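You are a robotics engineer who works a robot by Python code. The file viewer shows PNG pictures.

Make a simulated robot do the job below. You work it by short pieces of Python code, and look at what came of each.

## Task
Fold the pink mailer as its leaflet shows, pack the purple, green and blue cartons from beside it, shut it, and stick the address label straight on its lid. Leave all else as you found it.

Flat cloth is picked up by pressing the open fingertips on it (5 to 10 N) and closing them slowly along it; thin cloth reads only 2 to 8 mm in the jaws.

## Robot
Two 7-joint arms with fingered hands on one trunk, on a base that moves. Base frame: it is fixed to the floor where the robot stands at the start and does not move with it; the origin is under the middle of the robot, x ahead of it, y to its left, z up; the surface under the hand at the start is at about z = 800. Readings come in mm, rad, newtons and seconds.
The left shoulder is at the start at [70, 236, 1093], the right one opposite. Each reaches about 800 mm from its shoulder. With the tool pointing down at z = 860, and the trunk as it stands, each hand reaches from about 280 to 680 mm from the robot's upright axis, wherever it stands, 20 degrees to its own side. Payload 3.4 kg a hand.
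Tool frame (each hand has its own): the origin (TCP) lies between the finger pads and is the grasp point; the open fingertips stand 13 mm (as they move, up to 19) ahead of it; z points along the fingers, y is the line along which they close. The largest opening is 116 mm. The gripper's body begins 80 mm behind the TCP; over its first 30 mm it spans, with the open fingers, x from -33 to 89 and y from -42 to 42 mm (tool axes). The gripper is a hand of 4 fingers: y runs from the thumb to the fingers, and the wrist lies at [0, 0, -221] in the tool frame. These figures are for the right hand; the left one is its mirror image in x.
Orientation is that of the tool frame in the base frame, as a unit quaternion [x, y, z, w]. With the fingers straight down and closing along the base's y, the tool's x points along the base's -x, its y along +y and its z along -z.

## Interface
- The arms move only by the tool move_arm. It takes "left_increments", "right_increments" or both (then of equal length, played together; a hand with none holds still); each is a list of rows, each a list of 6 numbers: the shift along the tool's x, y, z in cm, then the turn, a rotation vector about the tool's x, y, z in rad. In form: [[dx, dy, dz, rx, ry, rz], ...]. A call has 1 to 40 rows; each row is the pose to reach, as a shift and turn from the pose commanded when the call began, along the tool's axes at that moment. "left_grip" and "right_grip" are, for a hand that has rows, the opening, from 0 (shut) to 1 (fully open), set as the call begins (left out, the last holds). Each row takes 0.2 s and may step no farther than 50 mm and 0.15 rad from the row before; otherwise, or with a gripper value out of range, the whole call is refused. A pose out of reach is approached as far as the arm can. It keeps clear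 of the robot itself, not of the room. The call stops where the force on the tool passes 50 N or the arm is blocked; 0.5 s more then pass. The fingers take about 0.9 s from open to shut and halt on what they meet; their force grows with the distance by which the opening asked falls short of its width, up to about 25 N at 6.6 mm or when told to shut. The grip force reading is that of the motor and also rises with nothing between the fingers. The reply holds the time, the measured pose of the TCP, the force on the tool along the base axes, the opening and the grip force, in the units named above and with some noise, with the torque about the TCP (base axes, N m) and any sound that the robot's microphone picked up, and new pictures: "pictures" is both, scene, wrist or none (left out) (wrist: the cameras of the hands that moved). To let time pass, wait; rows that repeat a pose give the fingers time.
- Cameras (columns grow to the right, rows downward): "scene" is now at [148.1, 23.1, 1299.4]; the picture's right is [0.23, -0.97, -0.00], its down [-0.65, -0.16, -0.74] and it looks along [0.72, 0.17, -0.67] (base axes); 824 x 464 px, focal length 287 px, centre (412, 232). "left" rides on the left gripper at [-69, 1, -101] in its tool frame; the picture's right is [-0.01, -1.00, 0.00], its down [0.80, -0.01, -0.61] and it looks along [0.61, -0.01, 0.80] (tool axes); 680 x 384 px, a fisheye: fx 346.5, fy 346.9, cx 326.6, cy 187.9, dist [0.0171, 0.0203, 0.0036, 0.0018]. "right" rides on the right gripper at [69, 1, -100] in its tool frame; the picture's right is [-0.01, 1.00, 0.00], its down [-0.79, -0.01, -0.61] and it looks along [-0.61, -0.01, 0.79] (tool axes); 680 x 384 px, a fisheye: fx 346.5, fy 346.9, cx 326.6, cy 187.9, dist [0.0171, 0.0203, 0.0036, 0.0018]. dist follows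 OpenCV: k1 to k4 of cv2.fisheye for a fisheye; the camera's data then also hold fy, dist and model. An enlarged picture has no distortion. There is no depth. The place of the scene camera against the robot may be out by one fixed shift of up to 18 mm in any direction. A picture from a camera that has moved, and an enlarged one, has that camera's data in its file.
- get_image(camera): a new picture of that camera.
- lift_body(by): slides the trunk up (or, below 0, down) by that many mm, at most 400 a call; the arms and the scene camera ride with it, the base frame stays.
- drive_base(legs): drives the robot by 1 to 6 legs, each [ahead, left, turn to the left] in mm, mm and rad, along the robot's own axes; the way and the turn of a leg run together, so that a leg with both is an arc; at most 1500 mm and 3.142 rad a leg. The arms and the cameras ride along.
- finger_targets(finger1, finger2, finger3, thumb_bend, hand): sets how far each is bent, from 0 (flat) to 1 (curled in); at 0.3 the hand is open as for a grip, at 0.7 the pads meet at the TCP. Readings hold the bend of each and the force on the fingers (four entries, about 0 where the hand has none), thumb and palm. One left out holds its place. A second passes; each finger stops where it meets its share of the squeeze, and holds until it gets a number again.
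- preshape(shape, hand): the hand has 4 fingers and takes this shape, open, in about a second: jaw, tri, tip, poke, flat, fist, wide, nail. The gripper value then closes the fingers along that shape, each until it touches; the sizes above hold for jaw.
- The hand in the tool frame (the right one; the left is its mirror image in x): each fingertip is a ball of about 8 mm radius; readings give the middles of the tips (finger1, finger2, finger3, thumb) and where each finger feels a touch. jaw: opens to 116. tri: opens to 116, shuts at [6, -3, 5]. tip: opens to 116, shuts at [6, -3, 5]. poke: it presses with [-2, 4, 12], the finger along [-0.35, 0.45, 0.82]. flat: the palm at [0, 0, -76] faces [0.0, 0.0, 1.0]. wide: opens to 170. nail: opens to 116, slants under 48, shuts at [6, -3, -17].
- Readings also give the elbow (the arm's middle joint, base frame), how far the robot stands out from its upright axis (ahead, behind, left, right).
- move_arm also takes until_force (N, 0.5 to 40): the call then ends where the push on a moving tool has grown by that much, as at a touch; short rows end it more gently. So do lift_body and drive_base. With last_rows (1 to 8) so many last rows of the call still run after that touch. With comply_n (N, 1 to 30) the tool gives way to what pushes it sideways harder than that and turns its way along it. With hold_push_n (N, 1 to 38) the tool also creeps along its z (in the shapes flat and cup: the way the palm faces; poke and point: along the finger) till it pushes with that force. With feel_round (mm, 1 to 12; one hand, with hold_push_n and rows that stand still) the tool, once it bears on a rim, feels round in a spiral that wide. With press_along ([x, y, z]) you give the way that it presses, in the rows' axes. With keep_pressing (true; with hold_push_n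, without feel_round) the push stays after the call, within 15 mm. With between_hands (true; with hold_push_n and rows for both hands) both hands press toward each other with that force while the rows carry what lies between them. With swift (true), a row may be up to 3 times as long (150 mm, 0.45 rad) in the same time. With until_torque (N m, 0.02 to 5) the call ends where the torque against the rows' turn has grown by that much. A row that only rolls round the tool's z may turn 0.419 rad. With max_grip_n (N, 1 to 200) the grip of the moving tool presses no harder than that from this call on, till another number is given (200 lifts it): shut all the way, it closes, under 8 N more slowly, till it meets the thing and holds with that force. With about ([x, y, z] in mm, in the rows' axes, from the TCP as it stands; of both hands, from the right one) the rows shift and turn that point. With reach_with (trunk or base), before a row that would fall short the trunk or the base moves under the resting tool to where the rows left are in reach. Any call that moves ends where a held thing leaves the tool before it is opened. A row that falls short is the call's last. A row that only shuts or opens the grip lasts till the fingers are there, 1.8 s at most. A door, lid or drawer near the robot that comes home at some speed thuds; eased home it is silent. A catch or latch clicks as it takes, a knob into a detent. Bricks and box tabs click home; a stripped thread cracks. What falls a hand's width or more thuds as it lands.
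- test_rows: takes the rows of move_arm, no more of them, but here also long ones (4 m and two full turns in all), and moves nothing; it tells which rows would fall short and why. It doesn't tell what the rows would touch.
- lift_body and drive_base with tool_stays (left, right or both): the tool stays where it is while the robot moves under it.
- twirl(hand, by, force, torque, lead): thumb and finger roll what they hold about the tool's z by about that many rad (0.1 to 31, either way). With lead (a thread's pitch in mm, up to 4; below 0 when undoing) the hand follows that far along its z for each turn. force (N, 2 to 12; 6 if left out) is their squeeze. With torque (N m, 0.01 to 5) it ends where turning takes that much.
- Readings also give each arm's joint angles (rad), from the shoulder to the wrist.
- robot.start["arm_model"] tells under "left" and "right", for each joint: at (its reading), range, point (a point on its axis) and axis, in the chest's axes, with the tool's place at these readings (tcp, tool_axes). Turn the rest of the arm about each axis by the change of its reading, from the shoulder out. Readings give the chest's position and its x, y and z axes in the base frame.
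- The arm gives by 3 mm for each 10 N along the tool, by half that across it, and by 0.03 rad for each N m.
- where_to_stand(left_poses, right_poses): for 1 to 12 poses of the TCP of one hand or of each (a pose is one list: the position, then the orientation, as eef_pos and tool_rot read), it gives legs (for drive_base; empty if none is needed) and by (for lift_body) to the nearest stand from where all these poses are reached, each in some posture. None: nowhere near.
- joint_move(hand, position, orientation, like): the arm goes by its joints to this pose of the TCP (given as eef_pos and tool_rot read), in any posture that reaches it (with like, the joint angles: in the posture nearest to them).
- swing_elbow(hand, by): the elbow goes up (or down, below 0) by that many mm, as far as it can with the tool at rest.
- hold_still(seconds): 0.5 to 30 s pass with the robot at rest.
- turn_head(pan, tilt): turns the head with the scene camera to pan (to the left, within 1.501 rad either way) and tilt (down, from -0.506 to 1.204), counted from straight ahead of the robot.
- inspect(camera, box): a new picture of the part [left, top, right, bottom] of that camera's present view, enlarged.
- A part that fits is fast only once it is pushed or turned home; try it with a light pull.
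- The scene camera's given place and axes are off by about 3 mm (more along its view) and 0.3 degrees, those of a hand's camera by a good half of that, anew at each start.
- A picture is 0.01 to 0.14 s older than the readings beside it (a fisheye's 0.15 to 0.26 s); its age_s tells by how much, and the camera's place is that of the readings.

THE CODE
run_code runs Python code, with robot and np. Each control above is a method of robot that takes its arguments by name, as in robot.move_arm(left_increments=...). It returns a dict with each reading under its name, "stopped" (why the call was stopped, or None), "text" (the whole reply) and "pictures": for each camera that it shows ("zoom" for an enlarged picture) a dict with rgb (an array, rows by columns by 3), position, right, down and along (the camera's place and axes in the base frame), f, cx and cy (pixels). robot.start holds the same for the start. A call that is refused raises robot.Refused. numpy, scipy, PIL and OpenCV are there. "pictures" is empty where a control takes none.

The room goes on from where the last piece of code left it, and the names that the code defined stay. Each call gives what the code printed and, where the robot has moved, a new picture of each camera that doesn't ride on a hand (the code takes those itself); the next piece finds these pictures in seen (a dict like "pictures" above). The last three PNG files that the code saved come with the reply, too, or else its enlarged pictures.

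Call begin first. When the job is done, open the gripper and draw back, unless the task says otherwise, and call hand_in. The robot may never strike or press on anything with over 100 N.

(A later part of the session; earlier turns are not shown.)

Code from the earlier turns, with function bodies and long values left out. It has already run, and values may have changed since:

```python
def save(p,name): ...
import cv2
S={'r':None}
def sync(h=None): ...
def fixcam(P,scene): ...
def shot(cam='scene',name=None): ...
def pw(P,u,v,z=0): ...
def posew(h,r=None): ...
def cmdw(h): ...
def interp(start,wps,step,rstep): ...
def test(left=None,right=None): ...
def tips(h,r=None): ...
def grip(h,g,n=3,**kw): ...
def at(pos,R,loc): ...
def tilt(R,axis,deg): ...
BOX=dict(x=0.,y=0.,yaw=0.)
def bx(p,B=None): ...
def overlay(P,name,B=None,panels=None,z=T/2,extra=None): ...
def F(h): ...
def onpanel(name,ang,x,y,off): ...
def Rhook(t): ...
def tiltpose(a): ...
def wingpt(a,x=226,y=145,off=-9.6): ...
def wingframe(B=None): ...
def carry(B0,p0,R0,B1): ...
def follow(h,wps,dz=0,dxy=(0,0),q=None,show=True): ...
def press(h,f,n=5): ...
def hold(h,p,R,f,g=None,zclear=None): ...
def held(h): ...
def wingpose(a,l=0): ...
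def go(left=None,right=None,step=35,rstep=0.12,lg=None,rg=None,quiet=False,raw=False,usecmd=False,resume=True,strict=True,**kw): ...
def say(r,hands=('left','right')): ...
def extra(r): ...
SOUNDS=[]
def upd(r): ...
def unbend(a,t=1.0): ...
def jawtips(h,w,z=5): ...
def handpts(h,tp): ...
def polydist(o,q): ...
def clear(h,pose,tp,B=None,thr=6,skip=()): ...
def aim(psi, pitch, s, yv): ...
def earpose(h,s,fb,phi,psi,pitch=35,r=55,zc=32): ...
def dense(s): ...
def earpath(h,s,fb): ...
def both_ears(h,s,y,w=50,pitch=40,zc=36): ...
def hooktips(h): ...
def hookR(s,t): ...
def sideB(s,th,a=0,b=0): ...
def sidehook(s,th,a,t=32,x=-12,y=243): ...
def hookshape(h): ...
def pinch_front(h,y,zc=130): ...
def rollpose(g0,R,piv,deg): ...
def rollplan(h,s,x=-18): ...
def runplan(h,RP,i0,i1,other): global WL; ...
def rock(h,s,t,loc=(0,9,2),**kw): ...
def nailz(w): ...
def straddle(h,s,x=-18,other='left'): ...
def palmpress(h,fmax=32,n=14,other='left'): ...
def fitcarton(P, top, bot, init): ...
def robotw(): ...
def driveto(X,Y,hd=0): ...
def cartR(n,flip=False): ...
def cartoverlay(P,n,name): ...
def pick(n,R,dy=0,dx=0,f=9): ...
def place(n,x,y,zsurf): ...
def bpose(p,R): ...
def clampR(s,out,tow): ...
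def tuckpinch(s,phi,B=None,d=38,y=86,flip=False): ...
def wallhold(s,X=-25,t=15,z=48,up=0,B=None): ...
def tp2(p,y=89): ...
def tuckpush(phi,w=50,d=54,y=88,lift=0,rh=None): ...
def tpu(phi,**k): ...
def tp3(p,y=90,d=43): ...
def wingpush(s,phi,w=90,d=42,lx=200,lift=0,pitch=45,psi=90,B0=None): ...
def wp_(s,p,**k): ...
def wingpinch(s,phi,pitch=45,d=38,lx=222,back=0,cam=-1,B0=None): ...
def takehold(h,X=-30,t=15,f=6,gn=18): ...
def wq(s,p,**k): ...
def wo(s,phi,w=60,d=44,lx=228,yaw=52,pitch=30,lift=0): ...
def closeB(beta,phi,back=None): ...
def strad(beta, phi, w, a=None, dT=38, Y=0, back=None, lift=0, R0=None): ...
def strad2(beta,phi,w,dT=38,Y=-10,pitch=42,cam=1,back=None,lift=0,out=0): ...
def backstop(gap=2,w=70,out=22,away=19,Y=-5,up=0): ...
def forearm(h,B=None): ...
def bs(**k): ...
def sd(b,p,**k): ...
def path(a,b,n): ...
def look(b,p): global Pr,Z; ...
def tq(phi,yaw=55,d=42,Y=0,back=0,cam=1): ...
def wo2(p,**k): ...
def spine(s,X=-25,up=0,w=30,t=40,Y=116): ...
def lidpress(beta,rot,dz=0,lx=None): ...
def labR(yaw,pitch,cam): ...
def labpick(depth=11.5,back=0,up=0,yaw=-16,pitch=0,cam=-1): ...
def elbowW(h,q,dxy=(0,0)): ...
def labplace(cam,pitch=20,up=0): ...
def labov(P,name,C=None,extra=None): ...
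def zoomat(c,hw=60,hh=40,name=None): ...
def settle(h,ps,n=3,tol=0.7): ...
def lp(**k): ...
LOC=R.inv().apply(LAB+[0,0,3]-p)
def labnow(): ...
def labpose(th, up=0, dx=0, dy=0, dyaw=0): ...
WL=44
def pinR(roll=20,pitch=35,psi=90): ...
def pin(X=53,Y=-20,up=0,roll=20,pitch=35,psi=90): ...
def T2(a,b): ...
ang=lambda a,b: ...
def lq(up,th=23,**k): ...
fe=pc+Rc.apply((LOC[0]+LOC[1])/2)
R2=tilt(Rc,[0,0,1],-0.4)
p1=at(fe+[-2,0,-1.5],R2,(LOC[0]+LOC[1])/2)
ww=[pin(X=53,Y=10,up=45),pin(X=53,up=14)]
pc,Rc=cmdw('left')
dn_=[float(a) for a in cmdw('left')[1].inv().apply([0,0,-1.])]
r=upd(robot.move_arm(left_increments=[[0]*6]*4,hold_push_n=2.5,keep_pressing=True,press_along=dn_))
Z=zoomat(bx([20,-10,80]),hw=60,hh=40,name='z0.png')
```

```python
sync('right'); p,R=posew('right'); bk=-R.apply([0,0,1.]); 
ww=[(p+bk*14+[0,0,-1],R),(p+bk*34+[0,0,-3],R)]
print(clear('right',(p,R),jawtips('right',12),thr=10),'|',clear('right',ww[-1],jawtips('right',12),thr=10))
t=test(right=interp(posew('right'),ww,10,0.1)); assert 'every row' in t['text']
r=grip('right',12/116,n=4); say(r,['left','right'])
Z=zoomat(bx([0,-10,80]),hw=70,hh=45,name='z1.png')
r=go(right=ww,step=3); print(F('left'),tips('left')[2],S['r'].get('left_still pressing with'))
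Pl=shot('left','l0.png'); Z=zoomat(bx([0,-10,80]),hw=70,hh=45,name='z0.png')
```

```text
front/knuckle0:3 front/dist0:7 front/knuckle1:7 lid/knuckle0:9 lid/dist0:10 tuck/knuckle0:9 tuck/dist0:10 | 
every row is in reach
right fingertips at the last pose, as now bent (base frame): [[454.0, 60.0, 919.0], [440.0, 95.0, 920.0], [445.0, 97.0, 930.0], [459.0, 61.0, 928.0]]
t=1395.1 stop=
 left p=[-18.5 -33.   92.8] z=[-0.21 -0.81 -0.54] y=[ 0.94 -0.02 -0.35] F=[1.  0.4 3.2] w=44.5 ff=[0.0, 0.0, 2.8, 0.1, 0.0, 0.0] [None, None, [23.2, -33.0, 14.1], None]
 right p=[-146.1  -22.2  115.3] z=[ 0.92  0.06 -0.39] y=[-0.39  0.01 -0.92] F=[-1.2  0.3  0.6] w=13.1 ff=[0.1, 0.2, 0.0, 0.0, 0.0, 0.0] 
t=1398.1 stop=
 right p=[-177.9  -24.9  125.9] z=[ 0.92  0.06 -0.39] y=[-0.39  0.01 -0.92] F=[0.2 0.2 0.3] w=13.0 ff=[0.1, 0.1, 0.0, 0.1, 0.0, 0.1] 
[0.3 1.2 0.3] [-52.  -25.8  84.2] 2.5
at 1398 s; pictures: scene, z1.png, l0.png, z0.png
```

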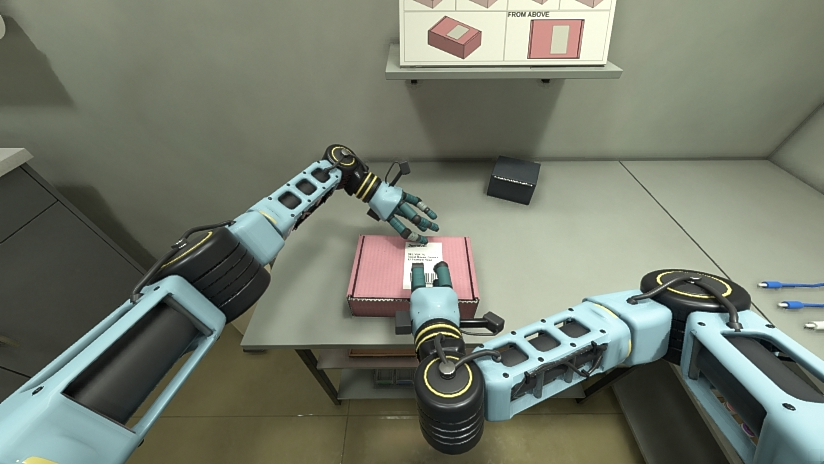

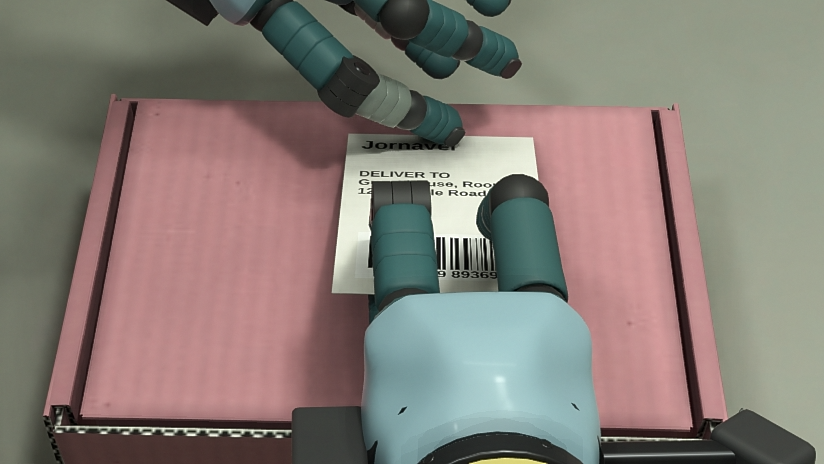

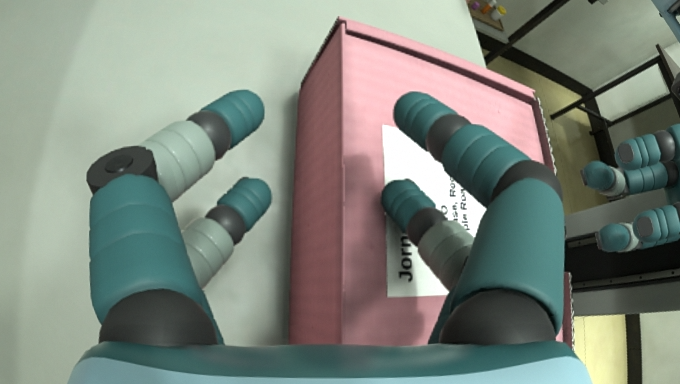

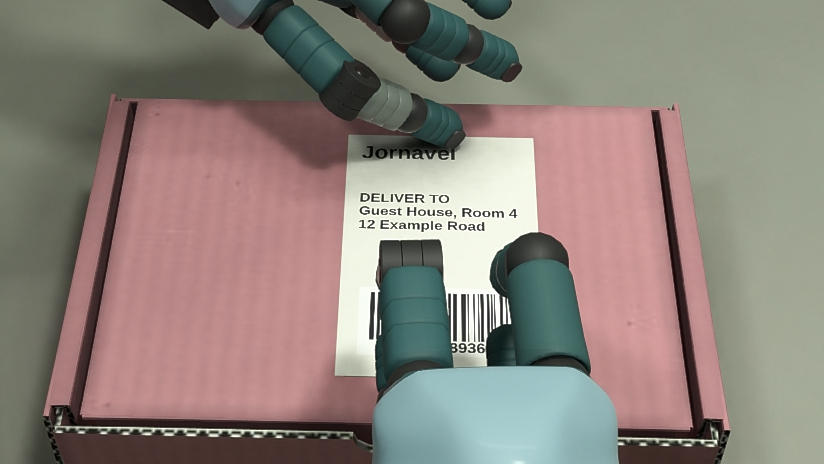

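```python
p,R=posew('right'); ww=[(p+[15,-20,45],R),(np.array([-90,-200,190]),R),(np.array([-80,-300,200]),R)]
t=test(right=interp(posew('right'),ww,30,0.1)); go(right=ww,quiet=True)
Z=zoomat(bx([0,0,70]),hw=75,hh=48,name='z0.png')
```

```text
right hand would fall short: row 6 (row 6: joint 4 at its end (1 is at the shoulder); short by 29.0 mm and 0.0 rad; another posture of the arm reaches the last pose; with reach_with the robot looks for a place from which the rows are in reach)
right fingertips at the last pose, as now bent (base frame): [[629.0, -173.0, 984.0], [616.0, -137.0, 986.0], [626.0, -134.0, 1011.0], [639.0, -170.0, 1010.0]]
at 1401 s; pictures: scene, z0.png
```

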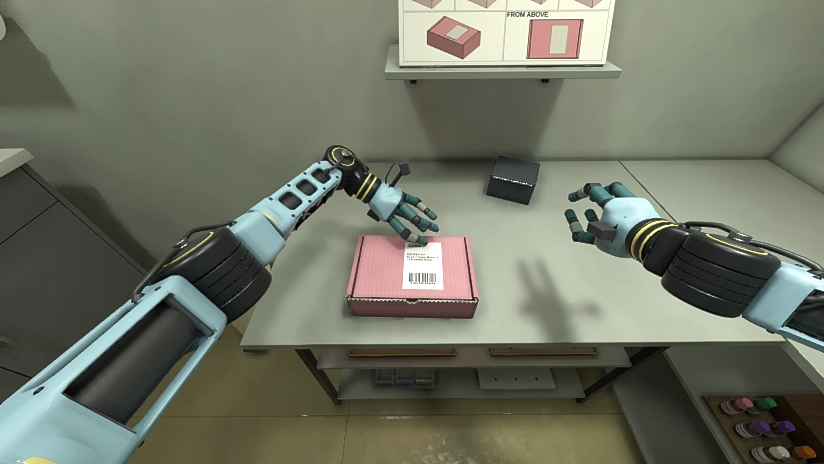

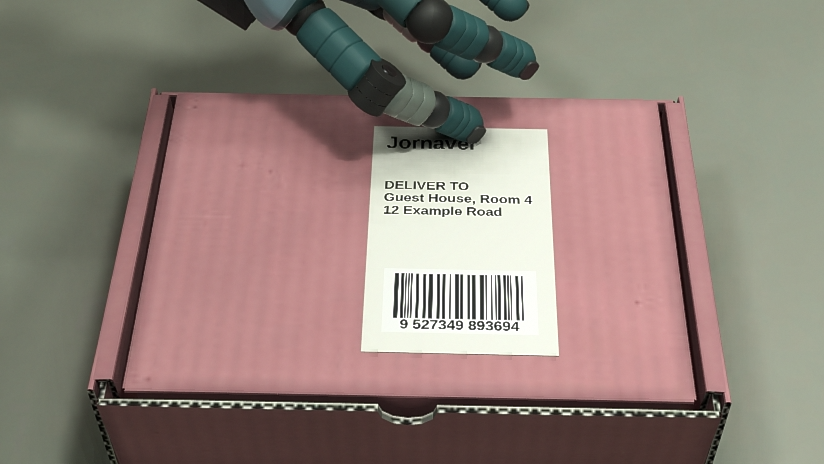

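```python
def labmeas(lid,lab):
    H=cv2.getPerspectiveTransform(np.float32(lid),np.float32([(75.5,106.7),(75.5,-106.7),(-75.5,-106.7),(-75.5,106.7)]))
    q=cv2.perspectiveTransform(np.float32([lab]),H)[0]; d=q[0]+q[1]-q[2]-q[3]; e=q[0]+q[3]-q[1]-q[2]
    print(q.round(1),'centre',q.mean(0).round(1),'angle',np.degrees(np.arctan2(d[1],d[0])).round(2),np.degrees(np.arctan2(-e[0],e[1])).round(2))
labmeas([(176,95),(658,102),(694,401),(124,391)],[(374,126),(548,129),(559,356),(361,351)])
def dab(X,Y,f=7,n=4,roll=6):
    sync('left'); p,R=posew('left'); go(left=[(p+[0,0,10],R)],quiet=True,step=10)
    go(left=[pin(X=X,Y=Y,up=11,roll=roll,pitch=40)],quiet=True,step=25)
    go(left=[pin(X=X,Y=Y,up=-8,roll=roll,pitch=40)],step=2,until_force=2.5,quiet=True); sync('left')
    dn_=[float(a) for a in cmdw('left')[1].inv().apply([0,0,-1.])]
    r=upd(robot.move_arm(left_increments=[[0]*6]*n,hold_push_n=f,press_along=dn_)); sync('left')
    print((X,Y),F('left'),r['left_finger forces'][:4],tips('left')[2].round(1),r['stopped'])
for X in (45,0,-45): print(X,clear('left',pin(X=X,roll=6,pitch=40),jawtips('left',WL),thr=10))
```

```text
[[ 58.9  18.1]
 [ 58.7 -57.5]
 [-56.8 -57.2]
 [-56.1  18.6]] centre [  1.2 -19.5] angle -0.19 -0.37
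45 lid/tip2:0 lid/dist2:4
0 back/dist1:1 back/tip1:3 lid/tip1:-6 lid/dist1:-3 lid/tip2:1
-45 lid/tip1:-6 lid/dist1:-3 lid/tip2:1
at 1401 s; pictures: none, as the robot has not moved
```

```python
dab(0,-20,f=8,n=6,roll=-12)
for X,Y in ((-12,-20),(-47,-20),(-47,8),(-12,8),(-12,-47),(-47,-47)):
    dab(X,Y,f=10,n=5,roll=0)
sync('left'); p,R=posew('left'); go(left=[(p+[0,0,30],R),(p+[-20,200,90],R)],quiet=True)
Z=zoomat(bx([0,0,60]),hw=78,hh=52,name='z0.png'); print(SOUNDS[-3:])
```

```text
(0, -20) [ 0.  -1.5  7. ] [0.0, 0.1, 7.8, 0.0] [-107.7  -24.3   83.2] None
(-12, -20) [-0.8  0.2 10.5] [0.1, 8.9, 1.7, 0.0] [-118.2  -24.5   84.7] None
(-47, -20) [-0.6 -0.9  9.3] [0.0, 9.6, 0.0, 0.1] [-151.2  -22.9   83.6] None
(-47, 8) [ 0.2 -0.9 11.1] [0.0, 11.2, 0.0, 0.1] [-152.2    5.    83.9] None
(-12, 8) [ 0.3  0.  11.6] [0.1, 11.5, 0.1, 0.1] [-117.1    2.2   84.4] None
(-12, -47) [0.4 0.3 8.9] [0.1, 9.1, 0.0, 0.0] [-118.5  -51.2   84.3] None
(-47, -47) [ 0.3  1.3 10.5] [0.1, 10.7, 0.0, 0.0] [-153.   -51.5   82.7] None
[(667.8, 'heard: click, click'), (773.5, 'heard: click, click'), (1207.3, 'heard: click, click')]
at 1438 s; pictures: scene, z0.png
```

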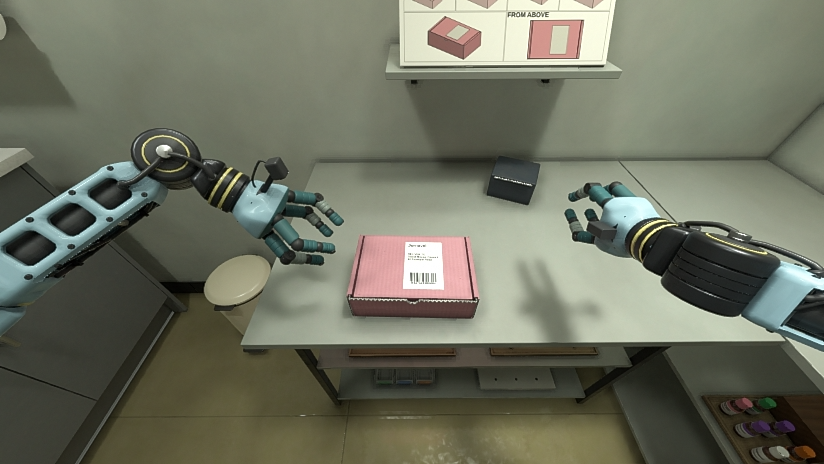

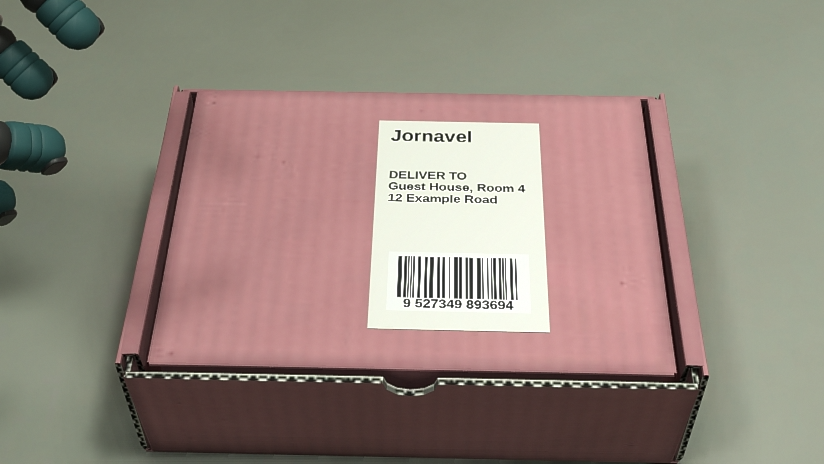

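```python
go(left=[pin(X=-45,Y=8,up=40,roll=-12,pitch=40)],quiet=True)
for X,Y in ((-47,8),(-47,-20),(-47,-47),(-20,-35),(-20,-5)):
    dab(X,Y,f=10,n=5,roll=-12)
sync('left'); p,R=posew('left'); go(left=[(p+[0,0,35],R)],quiet=True)
def padp(up=0,Y=-20): return at(bx([-48,Y,73+7.5+up]),pinR(-42,35),[19,60/2+8,5])
print(clear('left',padp(),jawtips('left',60),thr=10)); t=test(left=interp(posew('left'),[padp(45),padp()],25,0.1))
Z0=zoomat(bx([0,0,60]),hw=78,hh=52,name='z0.png')
```

```text
(-47, 8) [-2.6  0.  11.1] [0.0, 0.1, 9.7, 0.0] [-151.1    7.7   81.4] None
(-47, -20) [-1.2  0.3 12.3] [0.0, 0.0, 11.9, 0.0] [-152.1  -22.5   82.7] None
(-47, -47) [-1.7 -0.6  9.8] [0.0, 0.1, 9.6, 0.0] [-153.9  -50.9   81.3] None
(-20, -35) [-1.2 -0.2  9.6] [0.0, 0.1, 10.1, 0.0] [-124.7  -40.6   82.9] None
(-20, -5) [-1.9 -0.   9.3] [0.0, 0.0, 9.9, 0.0] [-125.1   -9.5   83.9] None
front/cam2:1 lid/tip1:-2 lid/dist1:2 lid/cam2:8 tuck/cam2:8
every row is in reach
left fingertips at the last pose, as now bent (base frame): [[449.0, 58.0, 895.0], [463.0, 84.0, 872.0], [421.0, 71.0, 831.0], [406.0, 45.0, 855.0]]
at 1466 s; pictures: scene, z0.png
```

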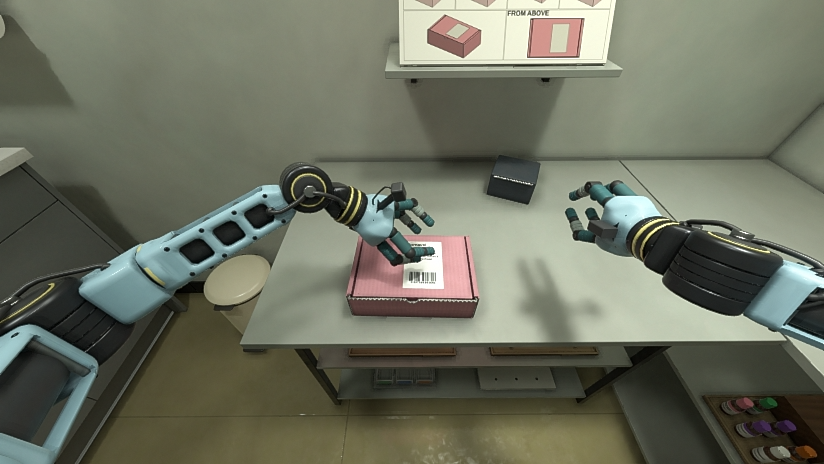

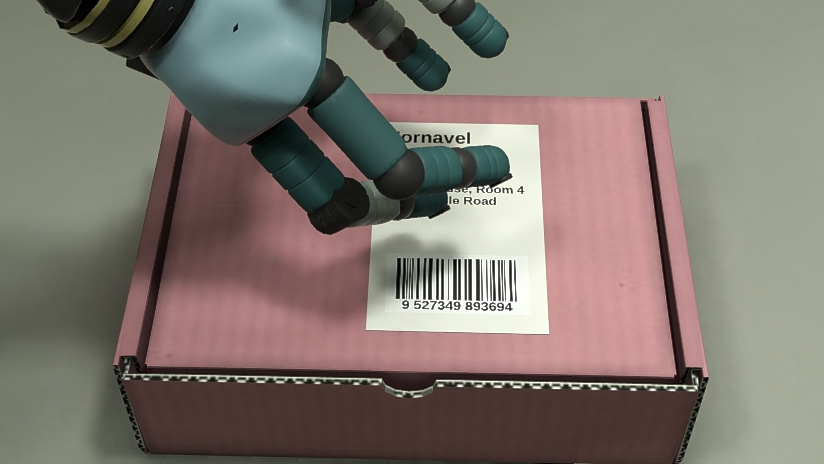

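```python
def padp(up=0,Y=-20): return at(bx([-47,Y,73+7.5+up]),pinR(-42,43),[19,62/2+8,5])
print(clear('left',padp(),jawtips('left',62),thr=10))
go(left=[padp(70)],lg=62/116,quiet=True); go(left=[padp(10)],step=15,quiet=True)
go(left=[padp(-8)],step=1.5,until_force=2,quiet=True); sync('left')
p,R=cmdw('left'); dn_=[float(a) for a in R.inv().apply([0,0,-1.])]
r=upd(robot.move_arm(left_increments=[[0]*6]*4,hold_push_n=3,press_along=dn_)); sync('left'); say(r,['left']); t0_=tips('left')[1]
p,R=cmdw('left'); r=go(left=[(p+[-4,0,0],R)],step=0.8,hold_push_n=3,press_along=dn_); print(tips('left')[1]-t0_)
sync('left'); p,R=posew('left'); go(left=[(p+[0,0,70],R),(p+[0,260,110],R)],quiet=True)
Z=zoomat(bx([0,0,60]),hw=78,hh=52,name='z1.png')
```

```text
lid/tip1:-2 lid/dist1:3
t=1472.2 stop=
 left p=[-193.3  -32.3   65.1] z=[ 0.45 -0.74 -0.5 ] y=[ 0.74 -0.02  0.68] F=[-0.6  0.5  2.6] w=61.6 ff=[0.0, 3.1, 0.1, 0.0, 0.0, 0.0] [None, [22.4, 35.3, 8.7], None, None]
t=1473.6 stop=
 left p=[-196.5  -30.9   64.2] z=[ 0.45 -0.74 -0.5 ] y=[ 0.74 -0.01  0.67] F=[1.2 0.5 2. ] w=61.6 ff=[0.0, 2.3, 0.0, 0.0, 0.0, 0.0] [None, [22.9, 35.1, 8.0], None, None]
[-2.9  1.4 -0.5]
t=1477.1 stop=
 left p=[-194.6  184.2  170.1] z=[ 0.44 -0.74 -0.51] y=[ 0.75 -0.01  0.67] F=[-0.2 -0.2 -0.3] w=61.6 ff=[0.0, 0.0, 0.1, 0.0, 0.0, 0.1] 
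  >> left hand out of reach, approached as far as the arm can: row 10 (row 10: joint 7 at its end (1 is at the shoulder); short by 13.0 mm and 0.017 rad)
Traceback (most recent call last):
  File "code216", line 8, in <module>
    sync('left'); p,R=posew('left'); go(left=[(p+[0,0,70],R),(p+[0,260,110],R)],quiet=True)
                                     ~~^^^^^^^^^^^^^^^^^^^^^^^^^^^^^^^^^^^^^^^^^^^^^^^^^^^^
  File "code53", line 33, in go
    if strict: raise RuntimeError('out of reach')
               ^^^^^^^^^^^^^^^^^^^^^^^^^^^^^^^^^^
RuntimeError: out of reach
at 1477 s; pictures: scene
```

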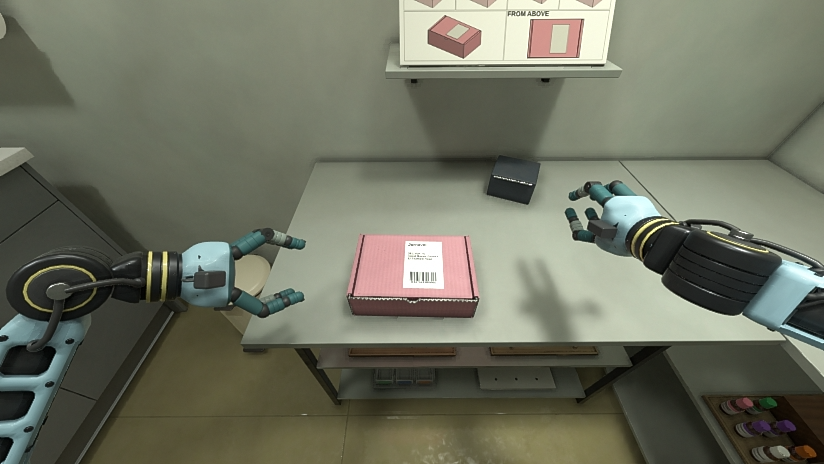

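```python
Z=zoomat(bx([0,0,60]),hw=78,hh=52,name='z1.png')
def corners(Z,guess):
    g=cv2.cvtColor(np.ascontiguousarray(Z['rgb']).astype(np.uint8),cv2.COLOR_RGB2GRAY)
    return cv2.cornerSubPix(g,np.float32(guess).reshape(-1,1,2),(5,5),(-1,-1),(3,40,0.01)).reshape(-1,2)
print(corners(Z0,[(538,125),(549,334),(366,330),(147,367),(675,376),(641,100)]).round(1))
```

```text
[[537.6 124.5]
 [548.5 333.4]
 [365.4 329.4]
 [145.3 364.5]
 [675.6 374.6]
 [639.7 100.3]]
at 1477 s; pictures: z1.png
```

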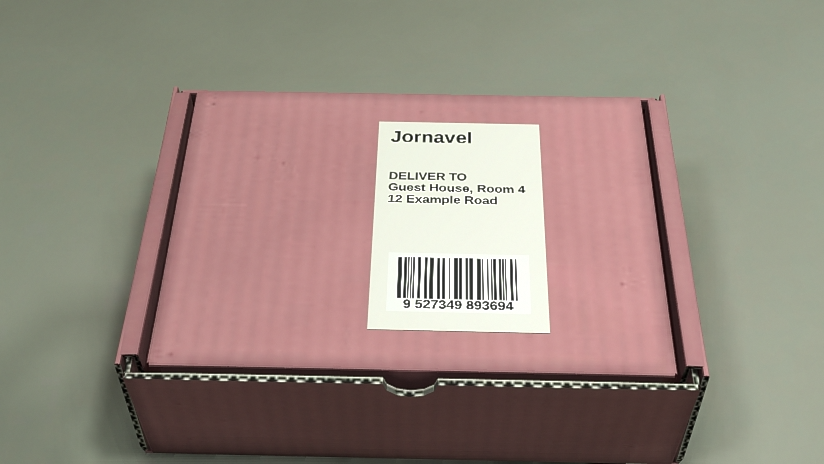

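```python
print(corners(Z,[(539,124),(550,333),(367,329),(147,365),(677,375),(641,100)]).round(1))
sync('left'); BOX.update(x=-106,y=-5)
ww=[(np.array([-130,210,160]),aim(90,45,1,'+x')),(spine(1,X=0,up=45)[0]+[0,30,0],hookR(1,40)),spine(1,X=0,up=14,Y=114.5)]
t=test(left=interp(posew('left'),ww,35,0.14)); go(left=ww,lg=30/116,quiet=True)
print(settle('left',spine(1,X=0,up=8,Y=114.5),n=2))
pc,Rc=cmdw('left'); go(left=[(pc+[0,0,-16],Rc)],step=1.5,usecmd=True,until_force=4,quiet=True); sync('left')
dn_=[float(a) for a in cmdw('left')[1].inv().apply([0,0,-1.])]
r=upd(robot.move_arm(left_increments=[[0]*6]*6,hold_push_n=18,press_along=dn_)); sync('left'); say(r,['left']); print(tips('left'))
Z2=zoomat(bx([0,40,60]),hw=78,hh=52,name='z0.png')
p,R=posew('left'); go(left=[(p+[0,0,25],R),(p+[-20,150,110],R)],step=20,quiet=True); print(SOUNDS[-3:])
```

```text
[[538.4 124.2]
 [549.5 332.4]
 [366.6 328.4]
 [147.6 363.6]
 [676.6 373.2]
 [640.5  99.9]]
every row is in reach
left fingertips at the last pose, as now bent (base frame): [[478.0, 277.0, 857.0], [442.0, 266.0, 857.0], [460.0, 208.0, 906.0], [496.0, 220.0, 906.0]]
[ 1.  -0.1 -1.4]
t=1487.0 stop=
 left p=[-101.8  128.7   69.3] z=[-0.01 -0.65 -0.76] y=[ 0.02  0.76 -0.65] F=[-1.  -0.7 16.5] w=31.1 ff=[0.1, 0.0, 8.0, 0.0, 8.6, 0.0] [None, None, [18.9, -19.5, 7.7], [-19.4, -19.9, 7.9]]
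[[ -81.6  138.    57.2]
 [-119.9  138.8   58.3]
 [-121.1  108.3   81.9]
 [ -82.7  106.4   81.7]]
(resuming after: held thing left)
[(667.8, 'heard: click, click'), (773.5, 'heard: click, click'), (1207.3, 'heard: click, click')]
at 1491 s; pictures: scene, z0.png
```

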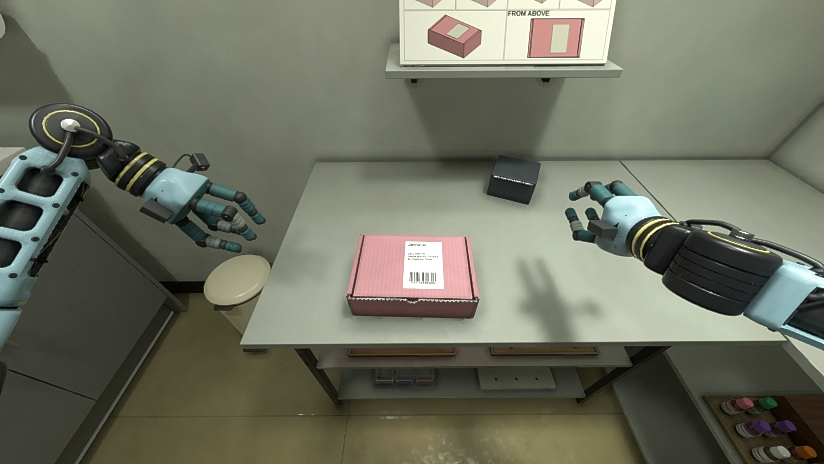

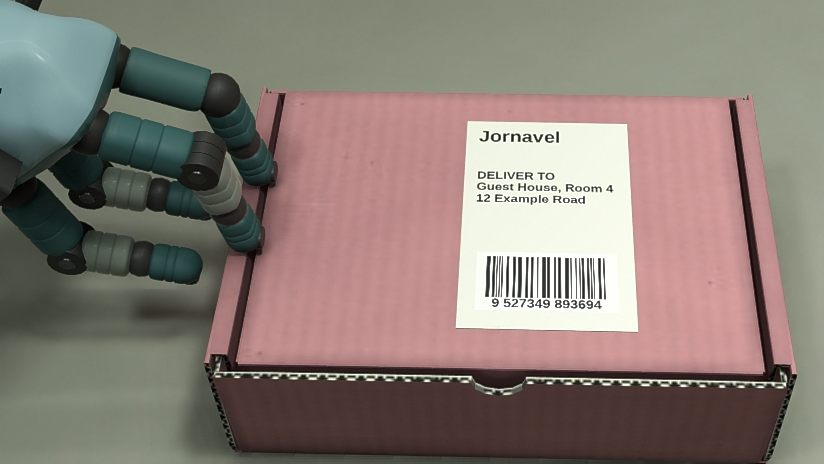

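```python
ww=[pin(X=0,Y=120,up=80,roll=-12,pitch=40),pin(X=0,Y=-20,up=35,roll=-12,pitch=40)]
t=test(left=interp(posew('left'),ww,35,0.14)); go(left=ww,lg=WL/116,quiet=True)
dab(0,-20,f=15,n=12,roll=-12)
sync('left'); p,R=posew('left'); ww=[(p+[0,0,40],R),(np.array([-130,230,200]),aim(90,45,1,'+x')),(np.array([-170,320,220]),hookR(1,40))]
t=test(left=interp(posew('left'),ww,35,0.14)); go(left=ww,quiet=True)
sync('right'); p,R=posew('right'); go(right=[(p+[0,-30,40],R)],quiet=True)
r=upd(robot.move_arm(left_increments=[[0]*6]*5,right_increments=[[0]*6]*5,left_grip=1.0,right_grip=1.0)); say(r,['left','right'])
Za=zoomat(bx([0,0,60]),hw=78,hh=52,name='z0.png')
upd(robot.hold_still(seconds=30))
Zb=zoomat(bx([0,0,60]),hw=78,hh=52,name='z1.png')
save(robot.start['pictures']['scene'],'s0.png')
```

```text
every row is in reach
left fingertips at the last pose, as now bent (base frame): [[564.0, 88.0, 959.0], [562.0, 113.0, 931.0], [520.0, 100.0, 920.0], [521.0, 75.0, 949.0]]
(0, -20) [-1.3  0.4 15.7] [0.1, 0.0, 15.4, 0.0] [-106.   -25.3   82.7] None
every row is in reach
left fingertips at the last pose, as now bent (base frame): [[361.0, 433.0, 991.0], [324.0, 423.0, 992.0], [337.0, 379.0, 1029.0], [373.0, 389.0, 1030.0]]
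t=1511.2 stop=
 left p=[-169.1  320.8  214.4] z=[-0.01 -0.64 -0.77] y=[ 0.02  0.77 -0.64] F=[-0.8 -0.1  0.8] w=115.9 ff=[0.0, 0.0, 0.0, 0.0, 0.1, 0.1] 
 right p=[ -79.5 -329.9  241.9] z=[ 0.92  0.06 -0.39] y=[-0.39  0.01 -0.92] F=[-0.4  0.2 -0.4] w=115.9 ff=[0.1, 0.0, 0.0, 0.0, 0.0, 0.1]
at 1541 s; pictures: scene, z0.png, z1.png, s0.png
```

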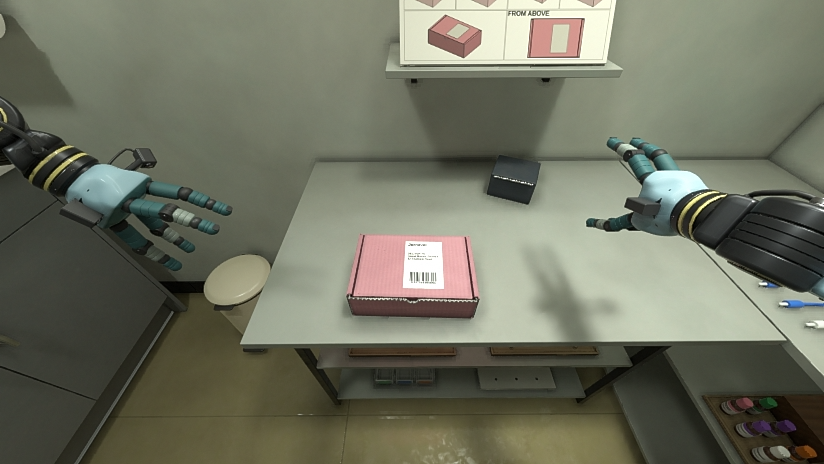

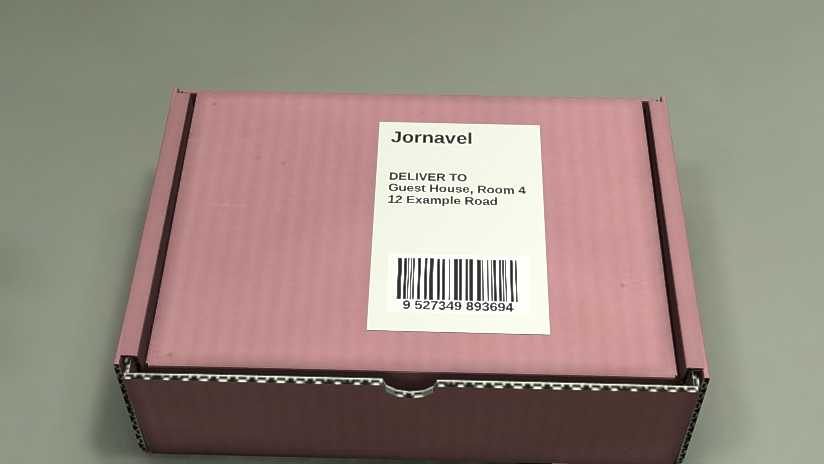

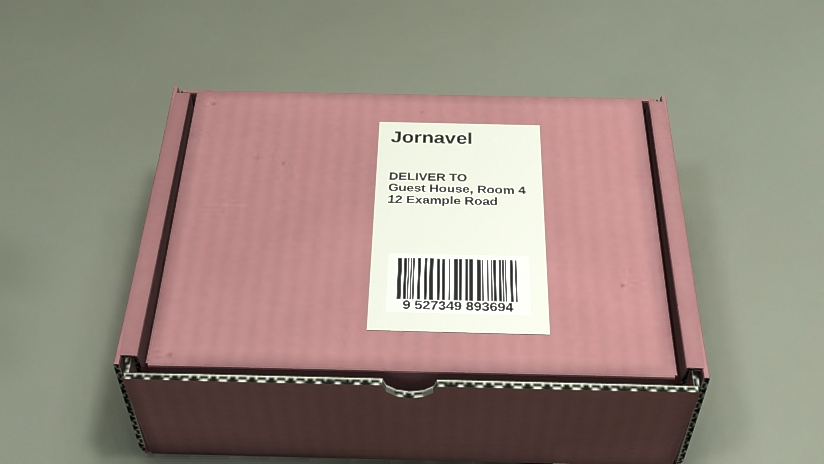

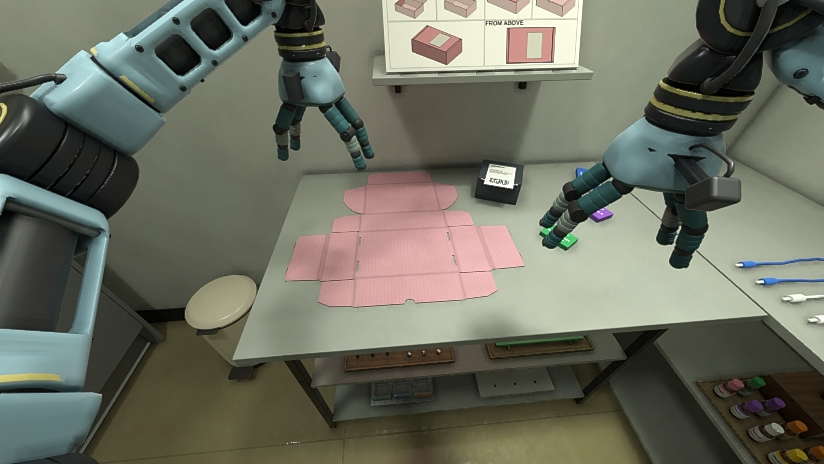

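```python
P0s=fixcam(dict(robot.start['pictures']['scene']),True)
print('start: dispenser foot',pw(P0s,475,198,0).round(),pw(P0s,516,205,0).round(),'plugs',[pw(P0s,*uv,5).round() for uv in ((742,265),(762,282),(788,299),(812,321))])
r=upd(robot.turn_head(pan=-0.55,tilt=0.8)); P=shot('scene','s.png')
pts=np.array([pw(P0s,475,198,0),pw(P0s,516,205,0)]+[pw(P0s,*uv,5) for uv in ((742,265),(762,282),(788,299),(812,321))])
overlay(P,'o.png',panels=['lid'],extra=pts)
r=upd(robot.turn_head(pan=0,tilt=0.8)); print(SOUNDS)
```

```text
start: dispenser foot [ 201. -219.    0.] [ 158. -328.    0.] plugs [array([-108., -759.,    5.]), array([-156., -758.,    5.]), array([-200., -768.,    5.]), array([-249., -762.,    5.])]
[(667.8, 'heard: click, click'), (773.5, 'heard: click, click'), (1207.3, 'heard: click, click')]
at 1544 s; pictures: scene, s.png, o.png
```

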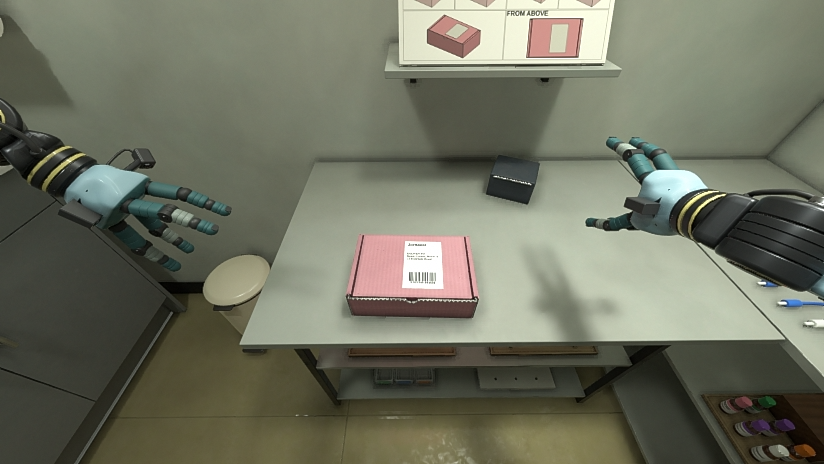

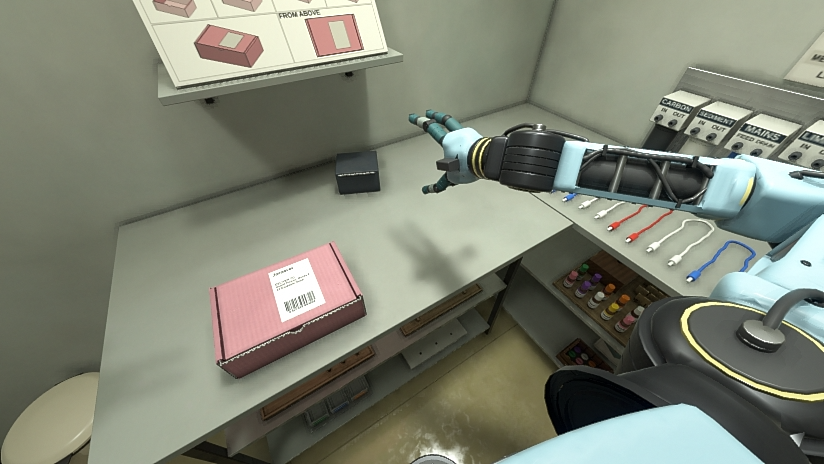

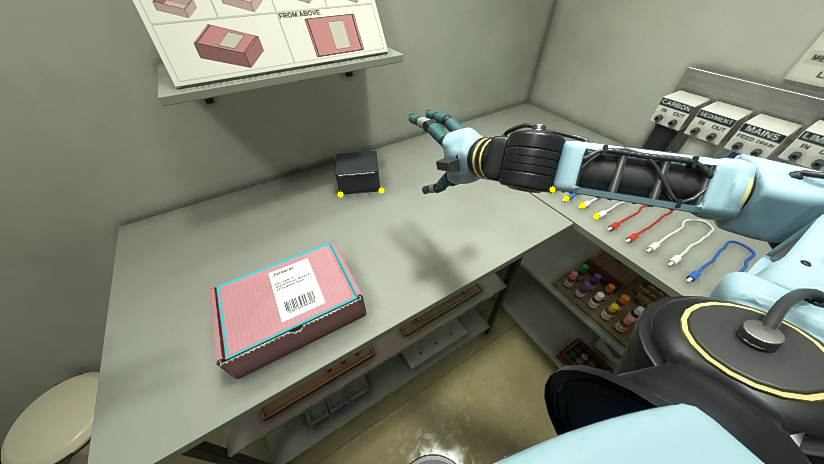

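Request:
hand_in()

```text
Handed in.
```

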